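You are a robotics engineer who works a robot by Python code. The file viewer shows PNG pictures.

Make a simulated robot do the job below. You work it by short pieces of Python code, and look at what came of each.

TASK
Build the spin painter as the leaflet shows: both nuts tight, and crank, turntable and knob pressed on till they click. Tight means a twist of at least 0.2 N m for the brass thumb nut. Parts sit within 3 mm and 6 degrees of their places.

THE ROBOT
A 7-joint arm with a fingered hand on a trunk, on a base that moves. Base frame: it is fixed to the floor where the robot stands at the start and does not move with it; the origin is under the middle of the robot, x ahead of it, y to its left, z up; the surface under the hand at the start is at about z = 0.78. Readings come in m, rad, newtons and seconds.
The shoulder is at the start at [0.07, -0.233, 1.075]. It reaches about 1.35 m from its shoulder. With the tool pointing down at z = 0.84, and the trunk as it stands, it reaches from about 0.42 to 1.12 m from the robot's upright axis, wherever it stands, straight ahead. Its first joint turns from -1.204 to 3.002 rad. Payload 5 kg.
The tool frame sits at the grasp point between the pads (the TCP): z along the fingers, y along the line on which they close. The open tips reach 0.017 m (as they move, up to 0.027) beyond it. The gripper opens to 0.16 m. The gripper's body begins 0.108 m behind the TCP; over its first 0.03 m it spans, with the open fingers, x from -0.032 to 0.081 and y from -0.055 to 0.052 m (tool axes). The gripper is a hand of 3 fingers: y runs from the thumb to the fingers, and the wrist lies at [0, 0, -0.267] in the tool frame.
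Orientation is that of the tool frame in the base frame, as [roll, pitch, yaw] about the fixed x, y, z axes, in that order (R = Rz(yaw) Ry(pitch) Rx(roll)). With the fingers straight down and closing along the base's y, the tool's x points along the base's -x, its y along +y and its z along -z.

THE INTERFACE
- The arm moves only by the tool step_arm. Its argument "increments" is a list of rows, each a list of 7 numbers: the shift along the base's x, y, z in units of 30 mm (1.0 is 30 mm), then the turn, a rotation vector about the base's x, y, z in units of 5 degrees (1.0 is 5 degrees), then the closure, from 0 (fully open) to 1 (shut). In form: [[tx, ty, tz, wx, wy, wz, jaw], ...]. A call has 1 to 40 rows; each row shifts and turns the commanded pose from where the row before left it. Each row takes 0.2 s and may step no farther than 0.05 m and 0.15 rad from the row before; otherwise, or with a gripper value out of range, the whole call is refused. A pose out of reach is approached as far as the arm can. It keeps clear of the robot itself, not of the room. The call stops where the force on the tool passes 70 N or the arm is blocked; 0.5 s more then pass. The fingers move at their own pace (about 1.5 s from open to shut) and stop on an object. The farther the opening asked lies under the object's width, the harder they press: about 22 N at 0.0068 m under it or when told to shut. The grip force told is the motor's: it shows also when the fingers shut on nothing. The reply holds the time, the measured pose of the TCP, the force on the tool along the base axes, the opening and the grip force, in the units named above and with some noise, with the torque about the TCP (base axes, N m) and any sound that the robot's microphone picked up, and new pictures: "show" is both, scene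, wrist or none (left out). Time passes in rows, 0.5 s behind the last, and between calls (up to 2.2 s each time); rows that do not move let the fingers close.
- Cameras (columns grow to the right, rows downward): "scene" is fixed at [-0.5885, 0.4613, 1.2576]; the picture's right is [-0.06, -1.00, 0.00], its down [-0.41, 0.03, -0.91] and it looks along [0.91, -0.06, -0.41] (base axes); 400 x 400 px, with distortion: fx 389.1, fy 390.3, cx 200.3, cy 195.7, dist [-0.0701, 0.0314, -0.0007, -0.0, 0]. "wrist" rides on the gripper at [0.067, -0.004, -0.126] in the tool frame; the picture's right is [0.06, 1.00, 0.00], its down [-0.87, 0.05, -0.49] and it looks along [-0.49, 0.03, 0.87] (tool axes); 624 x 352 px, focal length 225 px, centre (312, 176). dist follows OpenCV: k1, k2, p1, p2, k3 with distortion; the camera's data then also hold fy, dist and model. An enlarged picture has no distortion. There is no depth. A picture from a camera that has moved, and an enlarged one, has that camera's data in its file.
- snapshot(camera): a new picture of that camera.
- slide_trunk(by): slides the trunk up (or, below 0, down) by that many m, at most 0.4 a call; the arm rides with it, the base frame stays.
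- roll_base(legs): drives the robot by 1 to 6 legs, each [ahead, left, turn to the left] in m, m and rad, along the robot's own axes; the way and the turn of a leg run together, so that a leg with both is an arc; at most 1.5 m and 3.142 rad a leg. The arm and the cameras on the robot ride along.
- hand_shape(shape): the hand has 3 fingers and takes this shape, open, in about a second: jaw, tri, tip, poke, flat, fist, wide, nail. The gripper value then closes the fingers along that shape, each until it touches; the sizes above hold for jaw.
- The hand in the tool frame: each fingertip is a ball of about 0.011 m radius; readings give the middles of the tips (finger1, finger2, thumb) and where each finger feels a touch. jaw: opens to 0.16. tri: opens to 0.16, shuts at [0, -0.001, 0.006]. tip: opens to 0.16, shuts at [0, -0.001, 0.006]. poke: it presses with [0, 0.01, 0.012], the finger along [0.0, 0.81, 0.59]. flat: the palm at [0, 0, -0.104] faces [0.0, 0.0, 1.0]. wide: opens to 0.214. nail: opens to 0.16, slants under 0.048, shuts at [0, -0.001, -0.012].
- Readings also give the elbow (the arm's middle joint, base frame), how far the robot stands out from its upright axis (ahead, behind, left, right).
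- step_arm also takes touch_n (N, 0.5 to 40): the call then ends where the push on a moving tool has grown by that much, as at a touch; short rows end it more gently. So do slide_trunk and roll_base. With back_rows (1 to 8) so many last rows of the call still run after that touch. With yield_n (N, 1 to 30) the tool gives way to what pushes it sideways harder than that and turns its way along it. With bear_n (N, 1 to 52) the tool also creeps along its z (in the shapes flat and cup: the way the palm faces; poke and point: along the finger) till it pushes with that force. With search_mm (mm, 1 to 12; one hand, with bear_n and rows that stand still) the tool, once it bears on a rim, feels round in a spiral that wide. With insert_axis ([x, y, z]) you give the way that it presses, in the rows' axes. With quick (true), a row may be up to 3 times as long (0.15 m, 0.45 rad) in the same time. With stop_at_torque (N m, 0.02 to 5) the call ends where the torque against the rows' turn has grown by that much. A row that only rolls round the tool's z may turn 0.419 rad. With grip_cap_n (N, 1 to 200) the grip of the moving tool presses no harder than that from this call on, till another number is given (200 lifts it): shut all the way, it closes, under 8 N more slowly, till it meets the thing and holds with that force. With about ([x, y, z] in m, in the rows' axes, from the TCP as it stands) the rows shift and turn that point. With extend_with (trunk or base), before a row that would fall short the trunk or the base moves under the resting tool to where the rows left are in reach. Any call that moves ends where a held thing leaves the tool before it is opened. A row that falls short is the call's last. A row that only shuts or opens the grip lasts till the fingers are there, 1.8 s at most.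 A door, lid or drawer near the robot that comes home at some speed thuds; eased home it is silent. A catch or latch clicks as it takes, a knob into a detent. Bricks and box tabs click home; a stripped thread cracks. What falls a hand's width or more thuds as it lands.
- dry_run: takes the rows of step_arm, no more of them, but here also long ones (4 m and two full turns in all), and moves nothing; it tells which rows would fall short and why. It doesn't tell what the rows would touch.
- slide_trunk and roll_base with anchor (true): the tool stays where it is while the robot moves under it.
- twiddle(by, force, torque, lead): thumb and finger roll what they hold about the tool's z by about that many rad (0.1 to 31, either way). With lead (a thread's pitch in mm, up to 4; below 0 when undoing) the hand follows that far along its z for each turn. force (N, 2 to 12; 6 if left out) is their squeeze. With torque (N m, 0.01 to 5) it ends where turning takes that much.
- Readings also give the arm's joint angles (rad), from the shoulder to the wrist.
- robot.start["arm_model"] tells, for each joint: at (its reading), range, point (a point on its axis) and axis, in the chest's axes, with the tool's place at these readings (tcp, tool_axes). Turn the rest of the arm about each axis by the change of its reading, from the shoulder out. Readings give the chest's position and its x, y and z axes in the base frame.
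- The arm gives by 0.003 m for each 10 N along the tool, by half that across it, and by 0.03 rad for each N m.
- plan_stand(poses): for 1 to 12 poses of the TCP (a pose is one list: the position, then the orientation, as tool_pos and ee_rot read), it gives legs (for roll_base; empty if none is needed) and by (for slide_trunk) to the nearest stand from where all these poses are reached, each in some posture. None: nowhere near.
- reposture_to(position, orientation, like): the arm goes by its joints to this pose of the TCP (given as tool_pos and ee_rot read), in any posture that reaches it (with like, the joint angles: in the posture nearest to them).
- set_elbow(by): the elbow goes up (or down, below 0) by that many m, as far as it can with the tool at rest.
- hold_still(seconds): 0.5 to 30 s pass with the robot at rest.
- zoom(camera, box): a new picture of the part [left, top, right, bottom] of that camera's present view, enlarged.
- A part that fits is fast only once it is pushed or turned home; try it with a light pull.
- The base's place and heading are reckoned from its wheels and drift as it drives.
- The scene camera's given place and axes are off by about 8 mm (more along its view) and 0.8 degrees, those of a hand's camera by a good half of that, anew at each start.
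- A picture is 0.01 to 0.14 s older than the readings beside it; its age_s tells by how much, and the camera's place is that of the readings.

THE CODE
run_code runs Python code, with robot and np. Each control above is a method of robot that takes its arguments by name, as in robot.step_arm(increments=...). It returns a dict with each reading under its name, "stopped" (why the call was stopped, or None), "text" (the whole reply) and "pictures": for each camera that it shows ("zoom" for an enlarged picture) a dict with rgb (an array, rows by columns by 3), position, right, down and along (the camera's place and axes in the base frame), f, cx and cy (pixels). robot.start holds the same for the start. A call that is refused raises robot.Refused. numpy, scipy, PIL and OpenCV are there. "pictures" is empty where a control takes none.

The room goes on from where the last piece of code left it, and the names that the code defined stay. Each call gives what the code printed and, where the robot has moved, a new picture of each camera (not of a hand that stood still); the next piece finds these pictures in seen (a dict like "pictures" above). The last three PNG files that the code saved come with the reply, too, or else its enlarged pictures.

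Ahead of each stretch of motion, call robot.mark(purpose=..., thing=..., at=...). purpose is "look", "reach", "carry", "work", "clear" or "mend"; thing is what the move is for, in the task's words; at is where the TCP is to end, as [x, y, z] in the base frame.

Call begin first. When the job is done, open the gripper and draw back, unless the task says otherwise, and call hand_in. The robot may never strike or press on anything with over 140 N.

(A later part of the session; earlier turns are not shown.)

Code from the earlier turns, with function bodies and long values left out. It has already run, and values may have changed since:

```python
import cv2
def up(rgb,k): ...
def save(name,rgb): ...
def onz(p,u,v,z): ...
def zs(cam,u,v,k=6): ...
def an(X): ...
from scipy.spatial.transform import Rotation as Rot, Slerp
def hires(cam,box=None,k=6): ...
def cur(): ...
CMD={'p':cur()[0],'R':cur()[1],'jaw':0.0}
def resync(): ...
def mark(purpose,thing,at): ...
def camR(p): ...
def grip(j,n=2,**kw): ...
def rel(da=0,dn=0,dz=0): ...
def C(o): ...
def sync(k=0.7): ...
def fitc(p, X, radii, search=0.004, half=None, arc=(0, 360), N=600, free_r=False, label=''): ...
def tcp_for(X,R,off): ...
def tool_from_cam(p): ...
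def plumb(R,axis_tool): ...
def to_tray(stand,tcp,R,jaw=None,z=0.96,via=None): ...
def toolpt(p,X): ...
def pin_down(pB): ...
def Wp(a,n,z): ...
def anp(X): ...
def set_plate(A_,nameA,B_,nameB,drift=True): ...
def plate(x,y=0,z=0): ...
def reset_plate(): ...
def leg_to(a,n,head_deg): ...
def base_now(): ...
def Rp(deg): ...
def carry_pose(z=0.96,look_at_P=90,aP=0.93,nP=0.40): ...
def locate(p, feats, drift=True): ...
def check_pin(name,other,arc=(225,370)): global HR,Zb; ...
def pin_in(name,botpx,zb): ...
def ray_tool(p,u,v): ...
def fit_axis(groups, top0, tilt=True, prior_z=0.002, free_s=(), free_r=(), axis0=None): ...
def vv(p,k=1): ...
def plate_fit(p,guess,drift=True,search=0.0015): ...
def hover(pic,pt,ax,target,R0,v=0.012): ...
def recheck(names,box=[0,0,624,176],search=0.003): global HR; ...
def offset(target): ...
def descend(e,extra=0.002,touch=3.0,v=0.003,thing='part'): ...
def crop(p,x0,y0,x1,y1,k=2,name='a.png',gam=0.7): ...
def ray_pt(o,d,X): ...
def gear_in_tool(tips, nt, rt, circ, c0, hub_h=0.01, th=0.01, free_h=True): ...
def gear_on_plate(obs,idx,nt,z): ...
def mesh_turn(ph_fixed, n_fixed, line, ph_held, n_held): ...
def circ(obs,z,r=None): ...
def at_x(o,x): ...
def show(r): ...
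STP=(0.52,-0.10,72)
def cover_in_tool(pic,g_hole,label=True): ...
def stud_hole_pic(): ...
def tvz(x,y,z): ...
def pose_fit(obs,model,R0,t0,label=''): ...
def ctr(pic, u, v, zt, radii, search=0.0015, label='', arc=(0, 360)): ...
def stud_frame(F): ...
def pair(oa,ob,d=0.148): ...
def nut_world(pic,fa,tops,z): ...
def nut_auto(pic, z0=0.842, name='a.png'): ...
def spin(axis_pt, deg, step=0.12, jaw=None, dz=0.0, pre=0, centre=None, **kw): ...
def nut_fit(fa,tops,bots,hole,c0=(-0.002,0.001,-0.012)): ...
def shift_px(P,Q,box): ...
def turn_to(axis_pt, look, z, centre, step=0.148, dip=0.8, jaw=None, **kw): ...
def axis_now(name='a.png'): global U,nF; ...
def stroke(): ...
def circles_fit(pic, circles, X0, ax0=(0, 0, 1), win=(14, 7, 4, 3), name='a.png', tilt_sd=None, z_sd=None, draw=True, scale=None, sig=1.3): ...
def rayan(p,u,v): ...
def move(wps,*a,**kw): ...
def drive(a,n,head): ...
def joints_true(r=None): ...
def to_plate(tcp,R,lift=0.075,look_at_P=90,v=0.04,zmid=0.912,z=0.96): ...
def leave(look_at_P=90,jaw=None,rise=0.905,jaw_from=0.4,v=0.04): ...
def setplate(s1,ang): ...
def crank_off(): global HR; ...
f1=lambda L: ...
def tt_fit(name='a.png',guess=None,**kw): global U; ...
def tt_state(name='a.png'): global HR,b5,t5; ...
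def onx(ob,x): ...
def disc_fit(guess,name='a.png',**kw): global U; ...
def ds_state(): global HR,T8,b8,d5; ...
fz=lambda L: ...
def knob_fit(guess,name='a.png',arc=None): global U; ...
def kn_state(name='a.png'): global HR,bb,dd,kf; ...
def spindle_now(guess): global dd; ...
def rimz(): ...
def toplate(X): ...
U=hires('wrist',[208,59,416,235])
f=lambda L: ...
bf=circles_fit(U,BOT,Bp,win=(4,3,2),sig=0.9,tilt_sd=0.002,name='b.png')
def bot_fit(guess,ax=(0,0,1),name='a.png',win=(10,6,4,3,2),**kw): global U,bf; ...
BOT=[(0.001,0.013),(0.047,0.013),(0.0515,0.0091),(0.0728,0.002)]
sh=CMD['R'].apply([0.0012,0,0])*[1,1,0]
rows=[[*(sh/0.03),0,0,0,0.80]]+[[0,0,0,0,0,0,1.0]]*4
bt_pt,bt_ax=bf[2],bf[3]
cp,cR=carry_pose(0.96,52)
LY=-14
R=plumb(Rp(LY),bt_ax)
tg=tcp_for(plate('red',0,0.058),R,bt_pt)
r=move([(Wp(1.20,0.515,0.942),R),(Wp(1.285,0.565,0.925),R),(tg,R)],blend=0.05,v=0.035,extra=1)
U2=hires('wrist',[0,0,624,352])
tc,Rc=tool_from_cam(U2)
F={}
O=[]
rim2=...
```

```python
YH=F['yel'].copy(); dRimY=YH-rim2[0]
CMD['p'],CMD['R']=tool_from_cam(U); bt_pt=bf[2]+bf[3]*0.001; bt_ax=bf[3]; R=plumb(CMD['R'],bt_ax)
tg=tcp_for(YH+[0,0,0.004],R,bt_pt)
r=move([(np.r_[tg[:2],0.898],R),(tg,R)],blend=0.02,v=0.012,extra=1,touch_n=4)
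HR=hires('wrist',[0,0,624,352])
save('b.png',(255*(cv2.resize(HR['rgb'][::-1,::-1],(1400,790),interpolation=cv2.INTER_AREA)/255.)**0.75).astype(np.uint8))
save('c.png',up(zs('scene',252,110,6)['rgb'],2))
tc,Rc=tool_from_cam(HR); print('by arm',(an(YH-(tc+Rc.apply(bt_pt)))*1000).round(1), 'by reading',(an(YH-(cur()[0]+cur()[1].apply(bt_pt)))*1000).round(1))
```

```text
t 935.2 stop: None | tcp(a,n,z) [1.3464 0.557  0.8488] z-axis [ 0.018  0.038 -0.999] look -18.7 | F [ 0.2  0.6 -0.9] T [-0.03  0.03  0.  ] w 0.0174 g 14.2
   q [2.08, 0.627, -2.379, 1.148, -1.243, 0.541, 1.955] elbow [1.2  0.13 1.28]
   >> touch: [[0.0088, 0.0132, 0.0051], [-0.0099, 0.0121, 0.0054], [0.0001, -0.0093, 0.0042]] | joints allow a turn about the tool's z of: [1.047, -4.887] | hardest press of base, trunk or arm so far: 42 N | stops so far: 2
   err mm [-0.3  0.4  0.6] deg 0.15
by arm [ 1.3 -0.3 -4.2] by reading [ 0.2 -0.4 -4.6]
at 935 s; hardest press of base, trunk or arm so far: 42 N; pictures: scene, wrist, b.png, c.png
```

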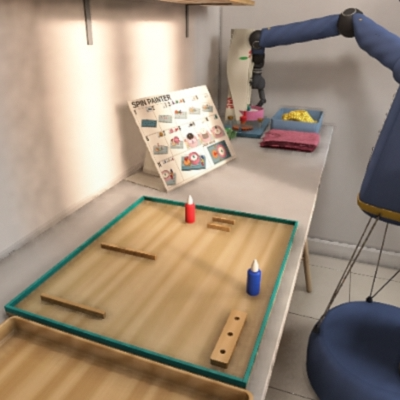

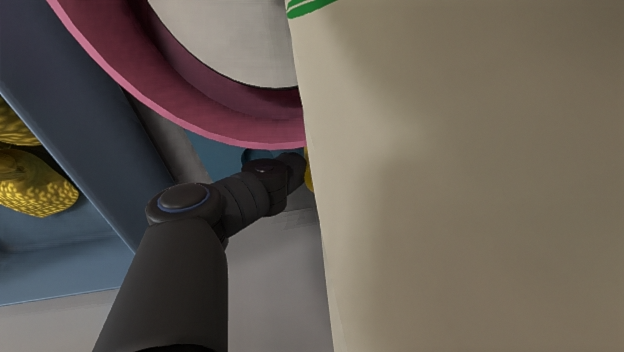

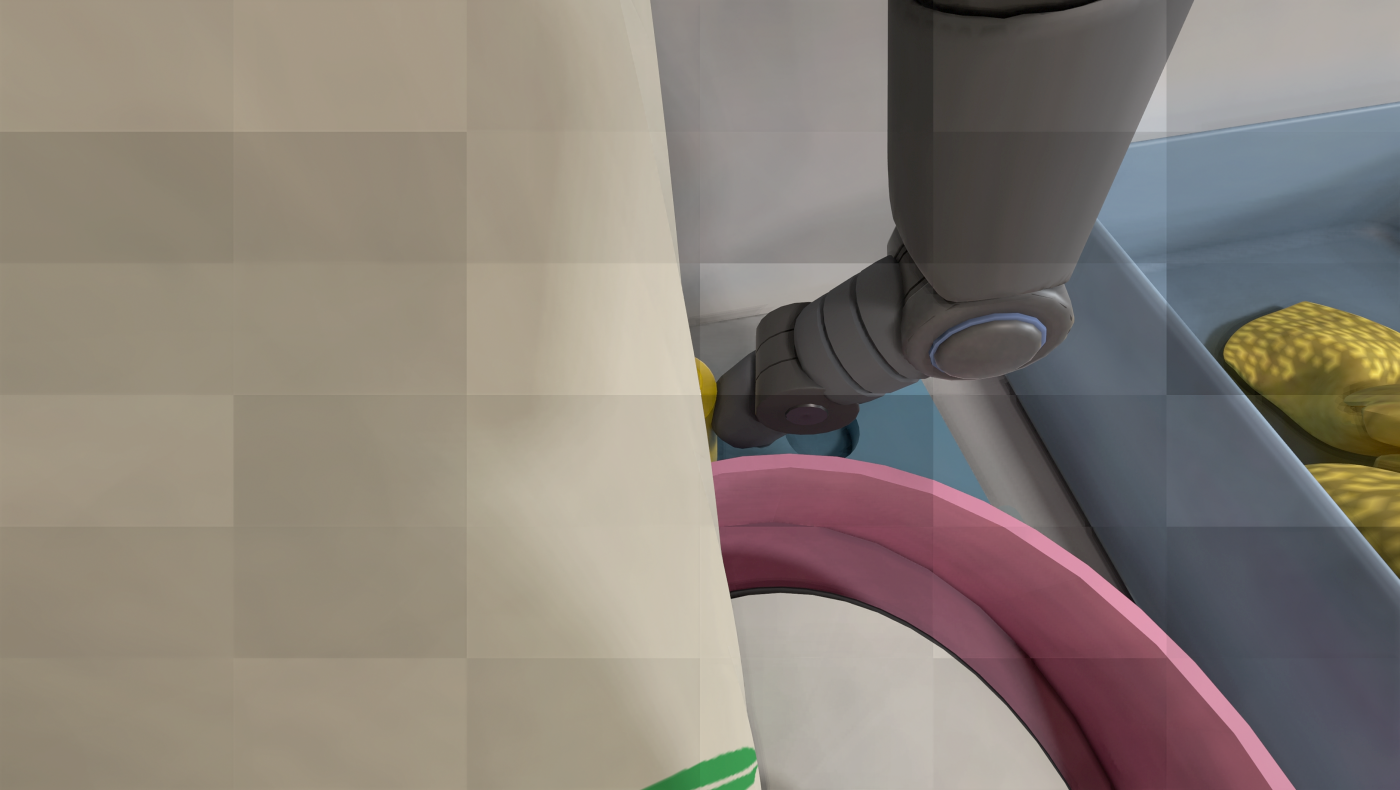

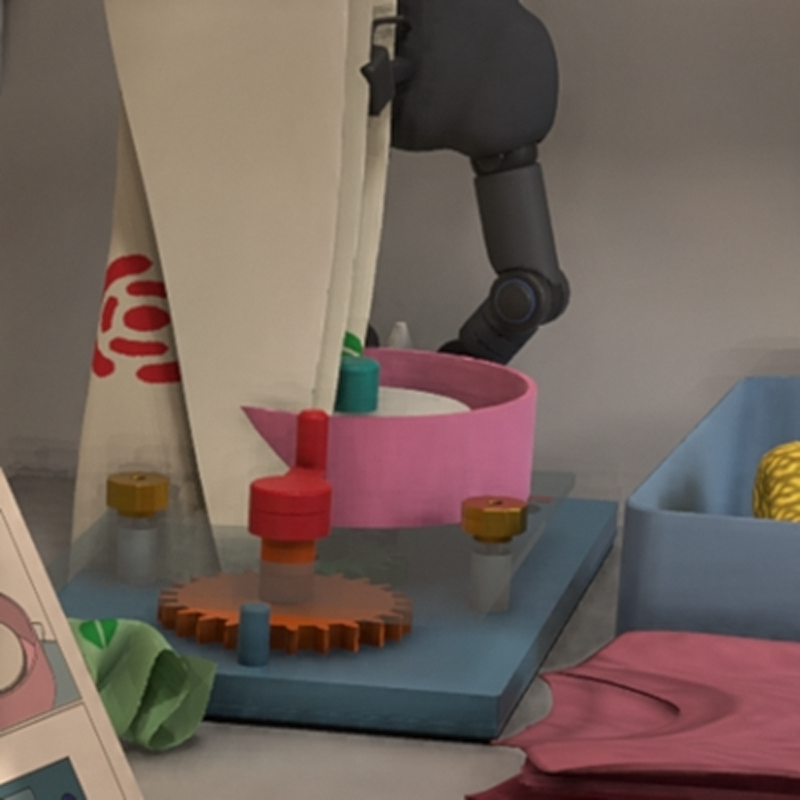

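```python
def yel_off():
    global rim3
    rim3=circles_fit(HR,[(0,0.0745)],rim2[0],win=(24,12,6,4,3),tilt_sd=0.002,name='b.png')
    RD,o=fitc(HR,F['red']+[0,0,rim3[0][2]-rim2[0][2]],[0.0138],0.003,N=500,label='red'); save('a.png',o)
    tc,Rc=tool_from_cam(HR); CMD['p'],CMD['R']=tc,Rc; B=tc+Rc.apply(bt_pt)
    e1=rim3[0]+dRimY-B; e2=RD+YH-F['red']-B; print('by rim',(an(e1)*1000).round(1),'by red',(an(e2)*1000).round(1)); return e1,e2
e1,e2=yel_off()
```

```text
circles [1.2411 0.5627 0.8724] lean deg [-0.  0.] | tool mm [100.6 -26.9 -25.5] axis [ 0.003 -0.043  0.999] inl 46/200 rms 0.61
  fit red [1.3458 0.5081 0.8002] off mm [-1.2  1.4] score 0.40 r x1.000
by rim [ 0.2  0.7 -4.1] by red [ 0.1  1.1 -4.1]
at 935 s; hardest press of base, trunk or arm so far: 42 N; pictures: b.png, a.png
```

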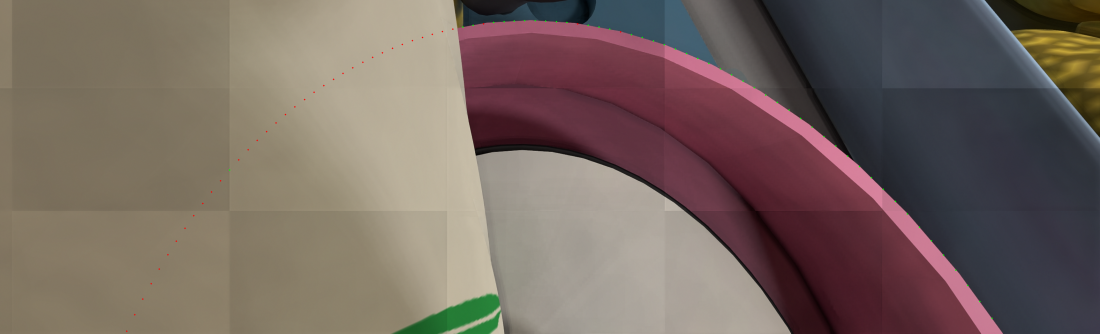

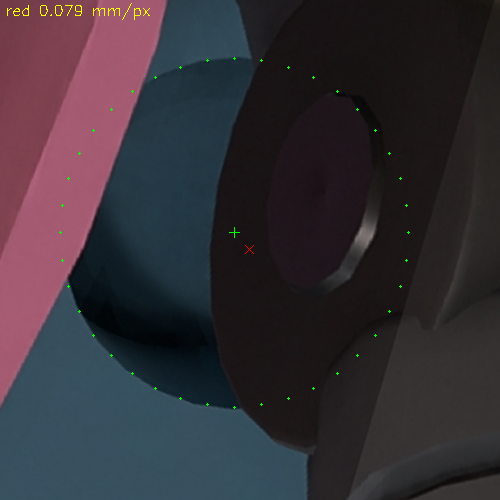

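```python
e=(e1+e2)/2+[0,0,-0.012]
r=descend(e,extra=0.002,touch=2.5,v=0.0025,thing='yellow bottle')
HR=hires('wrist',[0,0,416,235]); e1,e2=yel_off()
save('c.png',up(zs('scene',252,110,6)['rgb'],2))
```

```text
t 937.6 stop: stopped in row 8: the force on the tool changed by as much as was asked; the commanded pose now lies on the row's line, as far along as the tool got | tcp(a,n,z) [1.3464 0.5591 0.8324] z-axis [ 0.017  0.039 -0.999] look -18.6 | F [0.1 0.5 0.2] T [ 0.01 -0.04 -0.01] w 0.0169 g 14.1
   q [2.058, 0.632, -2.37, 1.148, -1.23, 0.525, 1.96] elbow [1.2  0.13 1.27]
   >> touch: [[0.009, 0.012, 0.0048], [-0.0096, 0.012, 0.0064], [-0.0001, -0.0094, 0.0032]] | joints allow a turn about the tool's z of: [1.047, -5.061] | hardest press of base, trunk or arm so far: 42 N | stops so far: 2 | stopped in row 8: the force on the tool changed by as much as was asked; the commanded pose now lies on the row's line, as far along as the tool got
   err mm [0.9 1.4 2.1] deg 0.11
   went down mm 16.0 of 16.1
  circles [1.2431 0.5622 0.8717] lean deg [0. 0.] | tool mm [100.7 -27.2 -42. ] axis [ 0.005 -0.041  0.999] inl 43/200 rms 0.65
  fit red [1.3485 0.5072 0.7994] off mm [1.4 0.4] score 0.25 r x1.000
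by rim [-0.5 -0.2 12.2] by red [ 0.  -0.2 12.2]
at 938 s; hardest press of base, trunk or arm so far: 42 N; pictures: scene, wrist, b.png, a.png, c.png
```

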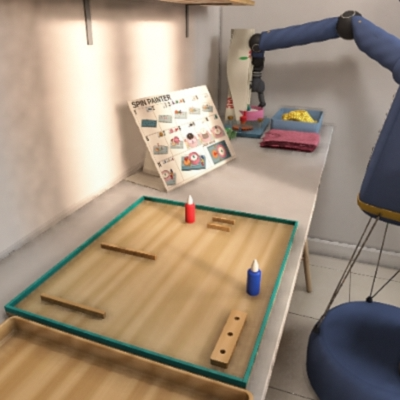

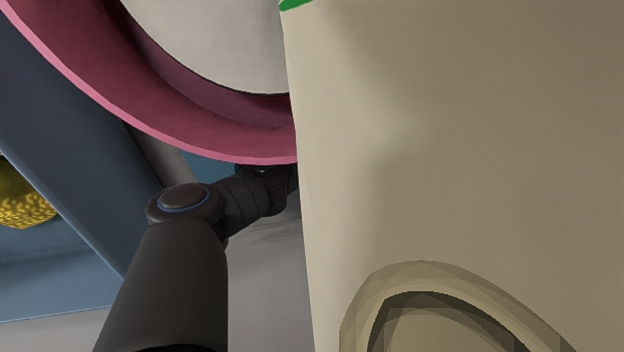

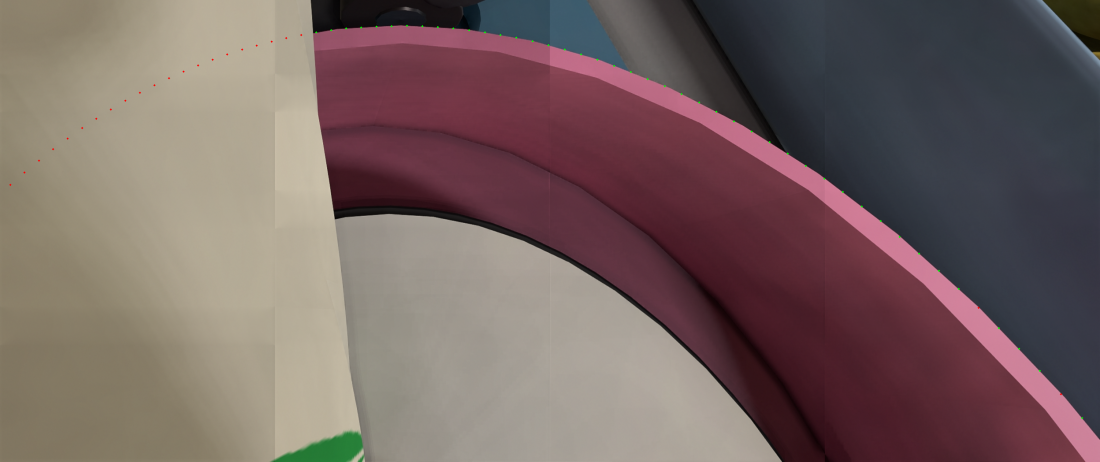

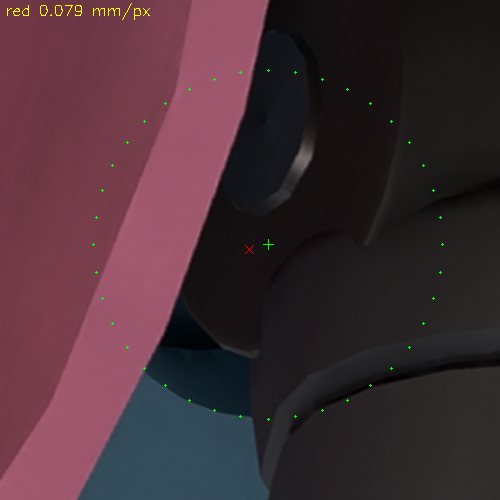

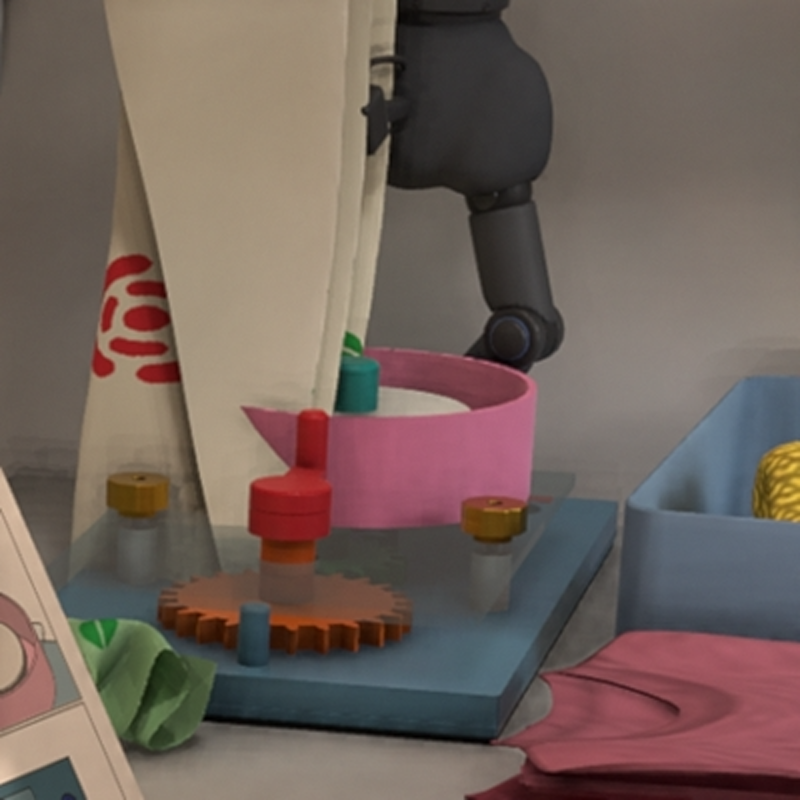

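```python
mark('clear','yellow bottle',Wp(1.285,0.57,0.915))
r=grip(0.81,2)
r=move([(np.r_[CMD['p'][:2],0.905],None),(Wp(1.285,0.575,0.918),None)],v=0.022,blend=0.015,touch_n=6)
U=hires('wrist',[208,0,520,176]); save('a.png',(255*(cv2.resize(U['rgb'][::-1,::-1],(1400,790),interpolation=cv2.INTER_AREA)/255.)**0.75).astype(np.uint8))
RD,o=fitc(U,F['red'],[0.0138],0.004,N=400,label='red'); BL,o=fitc(U,F['blue'],[0.0138],0.004,N=400,label='blue')
y1=circles_fit(U,BOT,(RD+BL)/2-[0,0,0.012],win=(10,6,4,3,2),sig=0.9,tilt_sd=0.05,name='b.png'); print('foot - socket',an(y1[0]-(RD+BL)/2)*1000)
```

```text
t 939.9 stop: None | tcp(a,n,z) [1.3458 0.5582 0.8329] z-axis [ 0.019  0.038 -0.999] look -18.7 | F [ 0.3 -0.3 -0.7] T [ 0.01 -0.02  0.02] w 0.0317 g 0.0
   q [2.056, 0.632, -2.368, 1.148, -1.23, 0.525, 1.96] elbow [1.2  0.13 1.27]
   >> mean force: [-0.11, -0.12, 0.13] | joints allow a turn about the tool's z of: [1.047, -5.061] | hardest press of base, trunk or arm so far: 42 N | stops so far: 2
t 946.0 stop: None | tcp(a,n,z) [1.3295 0.4874 0.9193] z-axis [ 0.02   0.04  -0.999] look -18.6 | F [-0.2 -0.3  0.9] T [ 0.03 -0.01 -0.01] w 0.0317 g 0.1
   q [2.239, 0.735, -2.37, 1.342, -1.337, 0.506, 1.977] elbow [1.22 0.04 1.32]
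   >> joints allow a turn about the tool's z of: [1.047, -4.887] | hardest press of base, trunk or arm so far: 42 N | stops so far: 2
   err mm [-2.   0.9  1.3] deg 0.23
  fit red [1.346  0.5075 0.8   ] off mm [-1.1  0.7] score 0.94 r x1.000
  fit blue [1.3477 0.6169 0.8   ] off mm [-1.3  0.9] score 0.74 r x1.000
  circles [1.3478 0.5616 0.7882] lean deg [0.  0.2] | tool mm [  6.6  71.2 133.1] axis [ 0.005 -0.046  0.999] inl 123/259 rms 0.67
foot - socket [  0.9469  -0.518  -11.8103]
at 946 s; hardest press of base, trunk or arm so far: 42 N; pictures: scene, wrist, a.png, b.png
```

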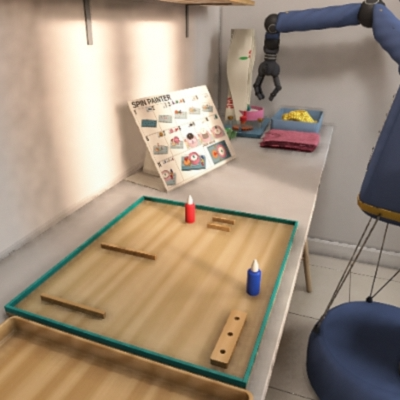

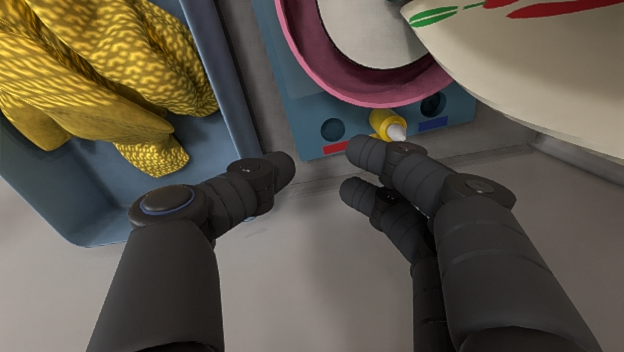

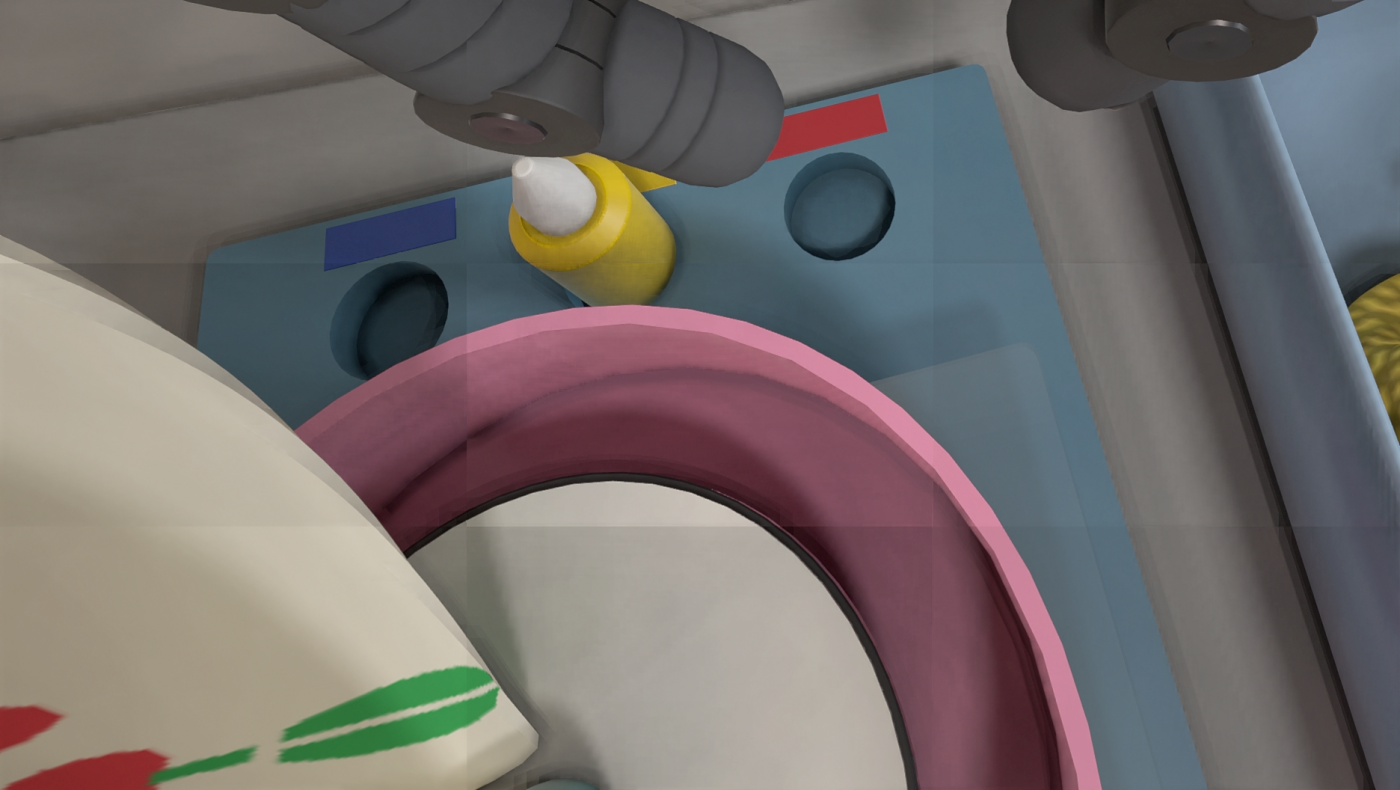

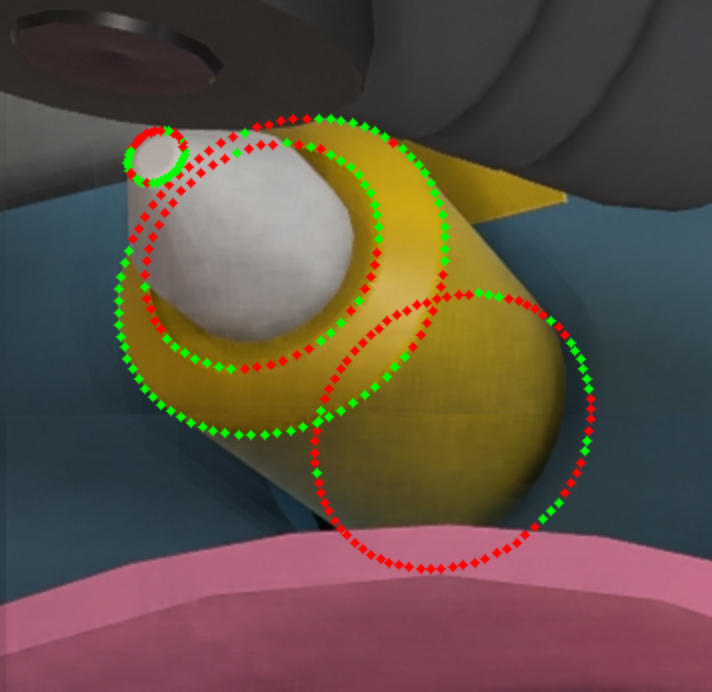

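```python
cp,cR=carry_pose(0.96,60)
r=move([(Wp(1.19,0.51,0.935),Rp(0)),(cp,cR)],blend=0.06,jaw=0.72)
BB=np.array([-0.118,0.296])
mark('reach','blue bottle',Wp(*BB,0.834))
drive(0.25,-0.19,108)
R=Rp(100); tg=Wp(BB[0],BB[1],0.892)
r=move([(np.r_[(CMD['p']*0.2+tg*0.8)[:2],0.915],R),(tg,R)],blend=0.06,extra=1)
U=hires('wrist',[208,59,416,235]); save('a.png',U['rgb'][::-1,::-1])
```

```text
t 949.3 stop: None | tcp(a,n,z) [0.8909 0.3411 0.9588] z-axis [ 0.007 -0.004 -1.   ] look 55.2 | F [-0.5  0.1  0.9] T [-0.01 -0.   -0.01] w 0.045 g 0.2
   q [2.442, 0.663, -2.079, 2.251, -1.215, 0.553, 1.717] elbow [1.17 0.02 1.42]
   >> joints allow a turn about the tool's z of: [1.222, -4.712] | hardest press of base, trunk or arm so far: 42 N | stops so far: 2
   err mm [-4.   0.  -1.2] deg 0.44
t 951.4 stop: None | tcp(a,n,z) [0.2764 0.4133 0.9604] z-axis [ 0.001 -0.001 -1.   ] look 91.3 | F [-0.4  0.  -0.4] T [ 0.01 -0.   -0.01] w 0.0447 g 0.1
   q [2.442, 0.667, -2.08, 2.25, -1.215, 0.555, 1.714] elbow [0.69 0.32 1.42]
   >> hardest press of base, trunk or arm so far: 42 N | stops so far: 2
   base [ 0.2349 -0.183 ] 102.9
t 954.9 stop: None | tcp(a,n,z) [-0.0916  0.3312  0.8905] z-axis [ 0.003  0.001 -1.   ] look 94.7 | F [0.5 0.4 0.1] T [ 0.02  0.01 -0.04] w 0.0447 g 0.0
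   q [2.217, 0.01, -1.89, 1.902, -1.068, 0.508, 2.063] elbow [0.31 0.38 1.41]
   >> joints allow a turn about the tool's z of: [1.047, -4.538] | hardest press of base, trunk or arm so far: 42 N | stops so far: 2
   err mm [-1.  -0.6 -1.5] deg 0.29
at 955 s; hardest press of base, trunk or arm so far: 42 N; pictures: scene, wrist, a.png
```

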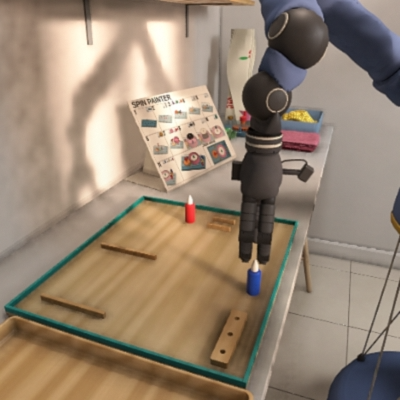

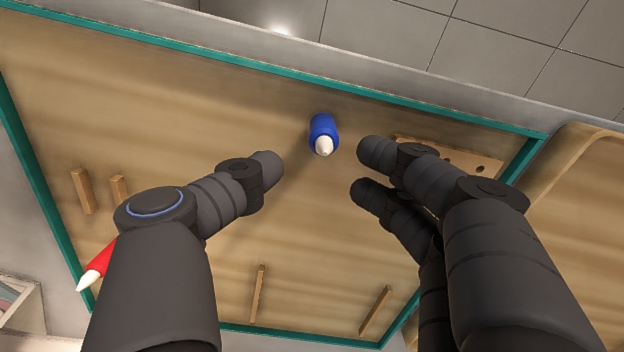

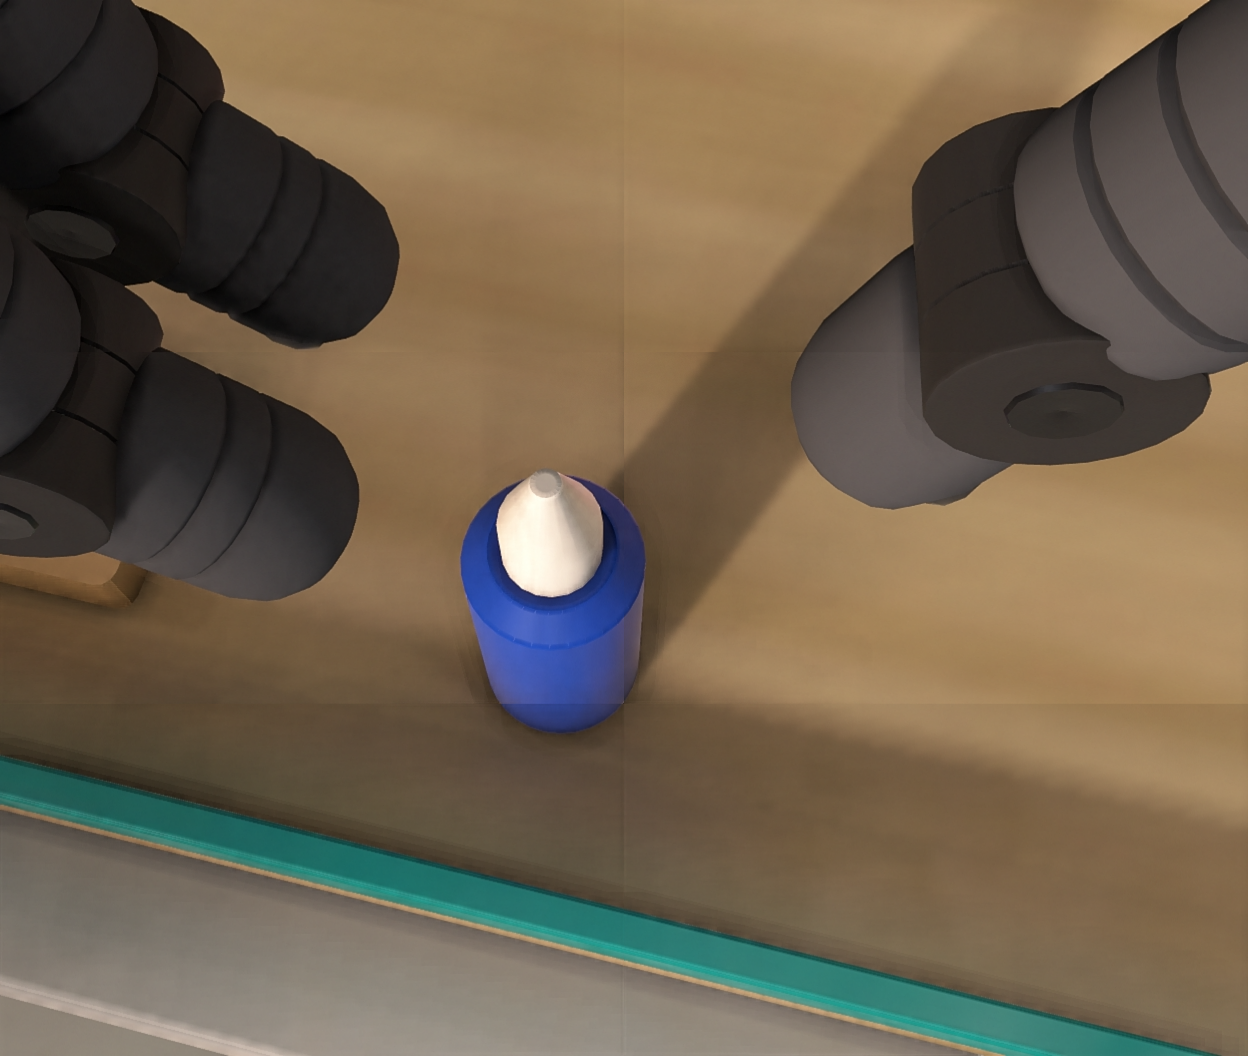

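```python
def bottle_reach(tip_uv,look,name):
    global bf
    h,w=U['rgb'].shape[:2]; X=onz(*C((U,w-1-tip_uv[0],h-1-tip_uv[1])),0.8603); X[2]=0.7875
    bf=circles_fit(U,BOT,X,win=(8,5,3,2),sig=0.9,tilt_sd=0.002,name='b.png')
    CMD['p'],CMD['R']=tool_from_cam(U)
    R=Rp(look)*Rot.from_rotvec([np.radians(-1.8),0,0]); tg=tcp_for(bf[0]+[0,0,0.0412],R,[0,0.005,0.005])
    mark('reach',name,tg)
    move([(tg+[0,0,0.04],R),(tg,R)],v=0.016,blend=0.015,jaw=0.78,extra=1)
    bot_fit(bf[0],tilt_sd=0.004,win=(16,10,6,4,3,2))
bottle_reach((545,484),100,'blue bottle')
```

```text
circles [-0.0972  0.3306  0.7873] lean deg [ 0. -0.] | tool mm [  0.6   6.6 103.9] axis [0.    0.005 1.   ] inl 178/259 rms 0.56
t 956.8 stop: None | tcp(a,n,z) [-0.0926  0.3295  0.8345] z-axis [-0.031  0.001 -1.   ] look 95.2 | F [0.3 0.7 0.2] T [-0.03  0.04 -0.01] w 0.0352 g 0.3
   q [2.142, 0.012, -1.923, 1.934, -1.019, 0.394, 2.079] elbow [0.31 0.4  1.37]
   >> joints allow a turn about the tool's z of: [0.873, -4.363] | hardest press of base, trunk or arm so far: 42 N | stops so far: 2
   err mm [-0.5 -1.6  1.2] deg 0.32
  circles [-0.0976  0.3299  0.7876] lean deg [ 0.  -0.1] | tool mm [-0.   3.1 46.1] axis [ 0.    -0.032  0.999] inl 160/259 rms 0.69
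  at grip height [-0.   4.5  5.1]
at 957 s; hardest press of base, trunk or arm so far: 42 N; pictures: scene, wrist, b.png, a.png
```

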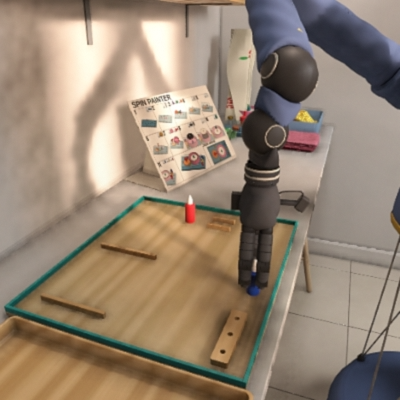

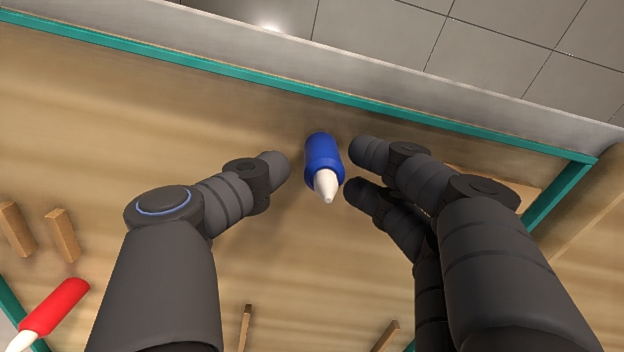

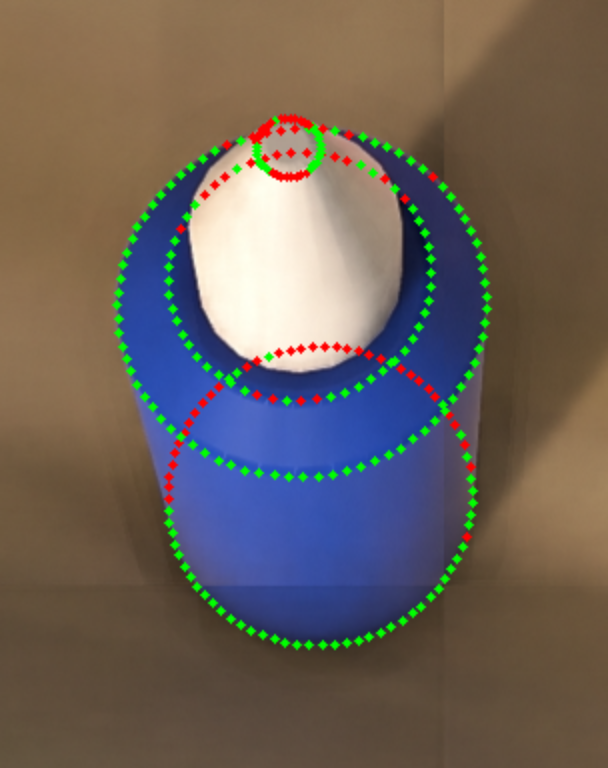

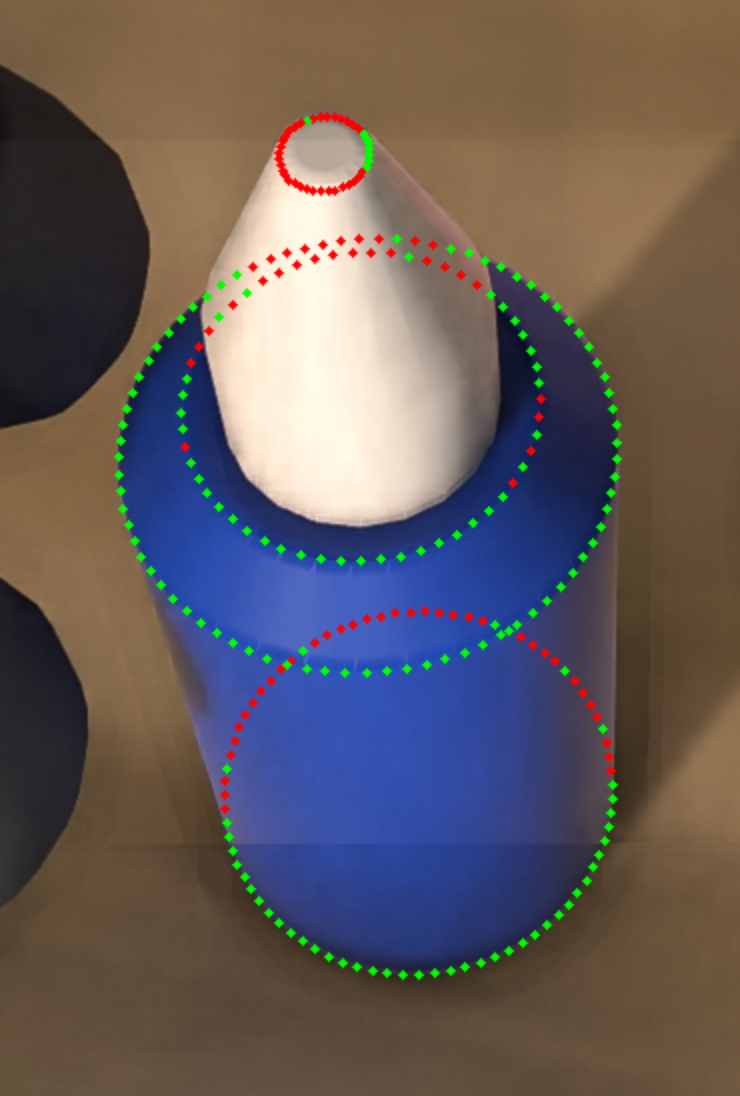

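```python
def bottle_grip(name,dest):
    CMD['p'],CMD['R']=tool_from_cam(U); g=bf[2]-bf[3]*0.041; d=np.array([g[0],g[1]-0.005,0]); d[np.abs(d)<0.0007]=0
    sh=CMD['R'].apply(d)*[1,1,0]
    rows=([[*(sh/0.03),0,0,0,0.80]] if d.any() else [])+[[0,0,0,0,0,0,1.0]]*4
    r=show(robot.step_arm(increments=[[float(x) for x in q] for q in rows],grip_cap_n=7)); CMD['jaw']=1.0; resync()
    assert 0.012<r['gripper_width']<0.022
    mark('carry',name,dest)
    move([(rel(0,0,0.025),None)],v=0.008,ease=False,check=False,extra=1,grip_cap_n=14)
    tc,Rc=cur(); bot_fit(tc+Rc.apply(bf[2]),ax=Rc.apply(-bf[3]),win=(20,12,6,4,3,2))
bottle_grip('blue bottle',plate('blue',0,0.034))
```

```text
t 958.9 stop: None | tcp(a,n,z) [-0.0921  0.3291  0.8344] z-axis [-0.031  0.001 -1.   ] look 95.2 | F [-0.2 -0.1 -0.3] T [0.01 0.   0.  ] w 0.0178 g 6.5
   q [2.142, 0.012, -1.923, 1.936, -1.019, 0.394, 2.08] elbow [0.31 0.4  1.37]
   >> mean force: [0.08, 0.03, 0.08] | touch: [[0.0094, 0.0123, 0.0052], [-0.0089, 0.0115, 0.006], [-0.0001, -0.0103, 0.0048]] | joints allow a turn about the tool's z of: [0.873, -4.363] | hardest press of base, trunk or arm so far: 42 N | stops so far: 2
t 960.1 stop: None | tcp(a,n,z) [-0.0929  0.3315  0.8584] z-axis [-0.033  0.001 -0.999] look 95.2 | F [-0.8  0.1 -0.1] T [-0.    0.01  0.02] w 0.0162 g 13.9
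   q [2.164, 0.023, -1.901, 1.93, -1.037, 0.428, 2.073] elbow [0.32 0.39 1.38]
   >> touch: [[0.009, 0.0119, 0.0052], [-0.0085, 0.0115, 0.0063], [0.0, -0.0103, 0.0053]] | joints allow a turn about the tool's z of: [0.873, -4.538] | hardest press of base, trunk or arm so far: 42 N | stops so far: 2
   err mm [-0.9  2.4 -1. ] deg 0.11
  circles [-0.0954  0.3315  0.8126] lean deg [-0.3 -0.2] | tool mm [ 0.3  2.7 44.4] axis [-0.002 -0.038  0.999] inl 151/259 rms 0.73
  at grip height [0.4 4.3 3.4]
at 960 s; hardest press of base, trunk or arm so far: 42 N; pictures: scene, wrist, a.png
```

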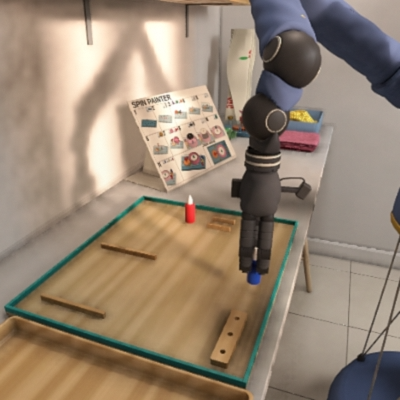

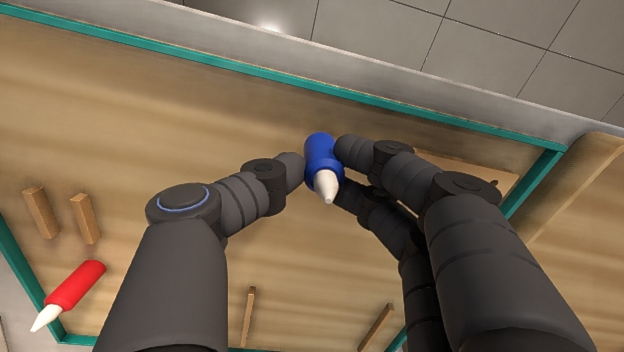

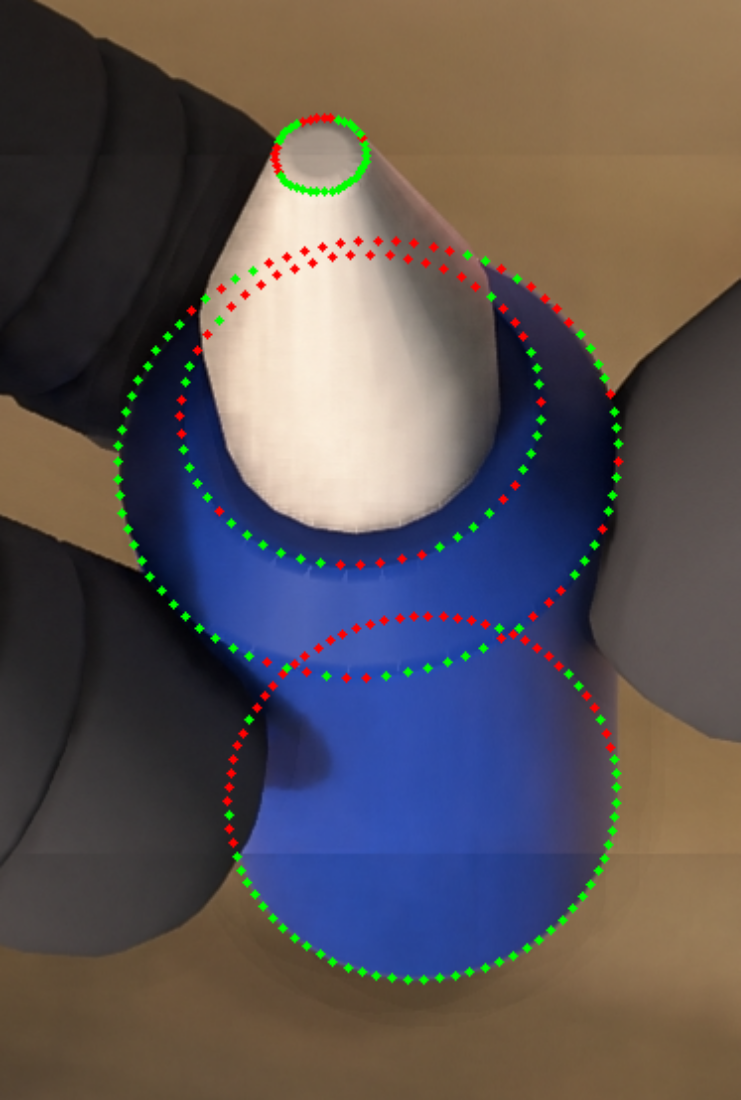

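```python
reset_plate(); bt_pt,bt_ax=bf[2]+bf[3]*0.0005,bf[3]
sync(); cp,cR=carry_pose(0.96,60)
r=move([(rel(0.005,0,0.06),None),(cp,cR)],blend=0.07)
drive(*STP)
R=plumb(Rp(46),bt_ax)
tg=Wp(1.272,0.595,0.928)
r=move([(Wp(1.19,0.51,0.945),R),(tg,R)],blend=0.07,v=0.035,extra=1)
print(joints_true().round(3)[3:5])
U2=hires('wrist',[0,0,624,352])
save('b.png',(255*(cv2.resize(U2['rgb'][::-1,::-1],(1400,790),interpolation=cv2.INTER_AREA)/255.)**0.75).astype(np.uint8))
tc,Rc=tool_from_cam(U2); b_h=bot_fit(tc+Rc.apply(bf[2]),ax=Rc.apply(-bf[3]),win=(14,8,4,3,2))
```

```text
t 963.2 stop: None | tcp(a,n,z) [0.2828 0.4173 0.9587] z-axis [-0.006 -0.006 -1.   ] look 90.9 | F [-0.8 -0.7  0.1] T [ 0.    0.01 -0.01] w 0.0162 g 14.2
   q [2.431, 0.688, -2.077, 2.244, -1.229, 0.552, 1.698] elbow [0.7  0.32 1.41]
   >> touch: [[0.0092, 0.0117, 0.0042], [-0.0102, 0.0112, 0.0061], [-0.0007, -0.01, 0.0055]] | joints allow a turn about the tool's z of: [1.222, -4.712] | hardest press of base, trunk or arm so far: 42 N | stops so far: 2
   err mm [-0.9 -0.1 -1.3] deg 0.51
t 965.5 stop: None | tcp(a,n,z) [0.8987 0.3411 0.9584] z-axis [-0.004 -0.003 -1.   ] look 55.0 | F [-0.4  0.2  0.2] T [-0.03  0.01  0.01] w 0.0162 g 13.3
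   q [2.431, 0.682, -2.075, 2.244, -1.23, 0.553, 1.702] elbow [1.18 0.02 1.41]
   >> touch: [[0.0091, 0.0114, 0.0046], [-0.01, 0.0103, 0.0056], [0.0006, -0.0101, 0.0048]] | hardest press of base, trunk or arm so far: 42 N | stops so far: 2
   base [ 0.5114 -0.1169] 67.5
t 969.4 stop: None | tcp(a,n,z) [1.3213 0.509  0.9291] z-axis [-0.026  0.024 -0.999] look 40.8 | F [-0.  -1.1 -0.3] T [-0.   -0.01  0.  ] w 0.0161 g 14.0
   q [2.239, 0.672, -2.429, 1.269, -1.314, 0.618, 0.922] elbow [1.2  0.08 1.33]
   >> touch: [[0.0084, 0.0114, 0.0042], [-0.0094, 0.0105, 0.0057], [0.0006, -0.0086, 0.0049]] | joints allow a turn about the tool's z of: [2.094, -3.84] | hardest press of base, trunk or arm so far: 42 N | stops so far: 2
   err mm [1.1 1.4 1.1] deg 0.27
[[1.2   0.155 1.334]
 [1.228 0.576 1.278]]
  circles [1.3199 0.5126 0.8846] lean deg [-0.   0.4] | tool mm [ 0.1  2.9 44.4] axis [ 0.002 -0.041  0.999] inl 132/259 rms 0.56
  at grip height [-0.   4.6  3.5]
at 969 s; hardest press of base, trunk or arm so far: 42 N; pictures: scene, wrist, b.png, a.png
```

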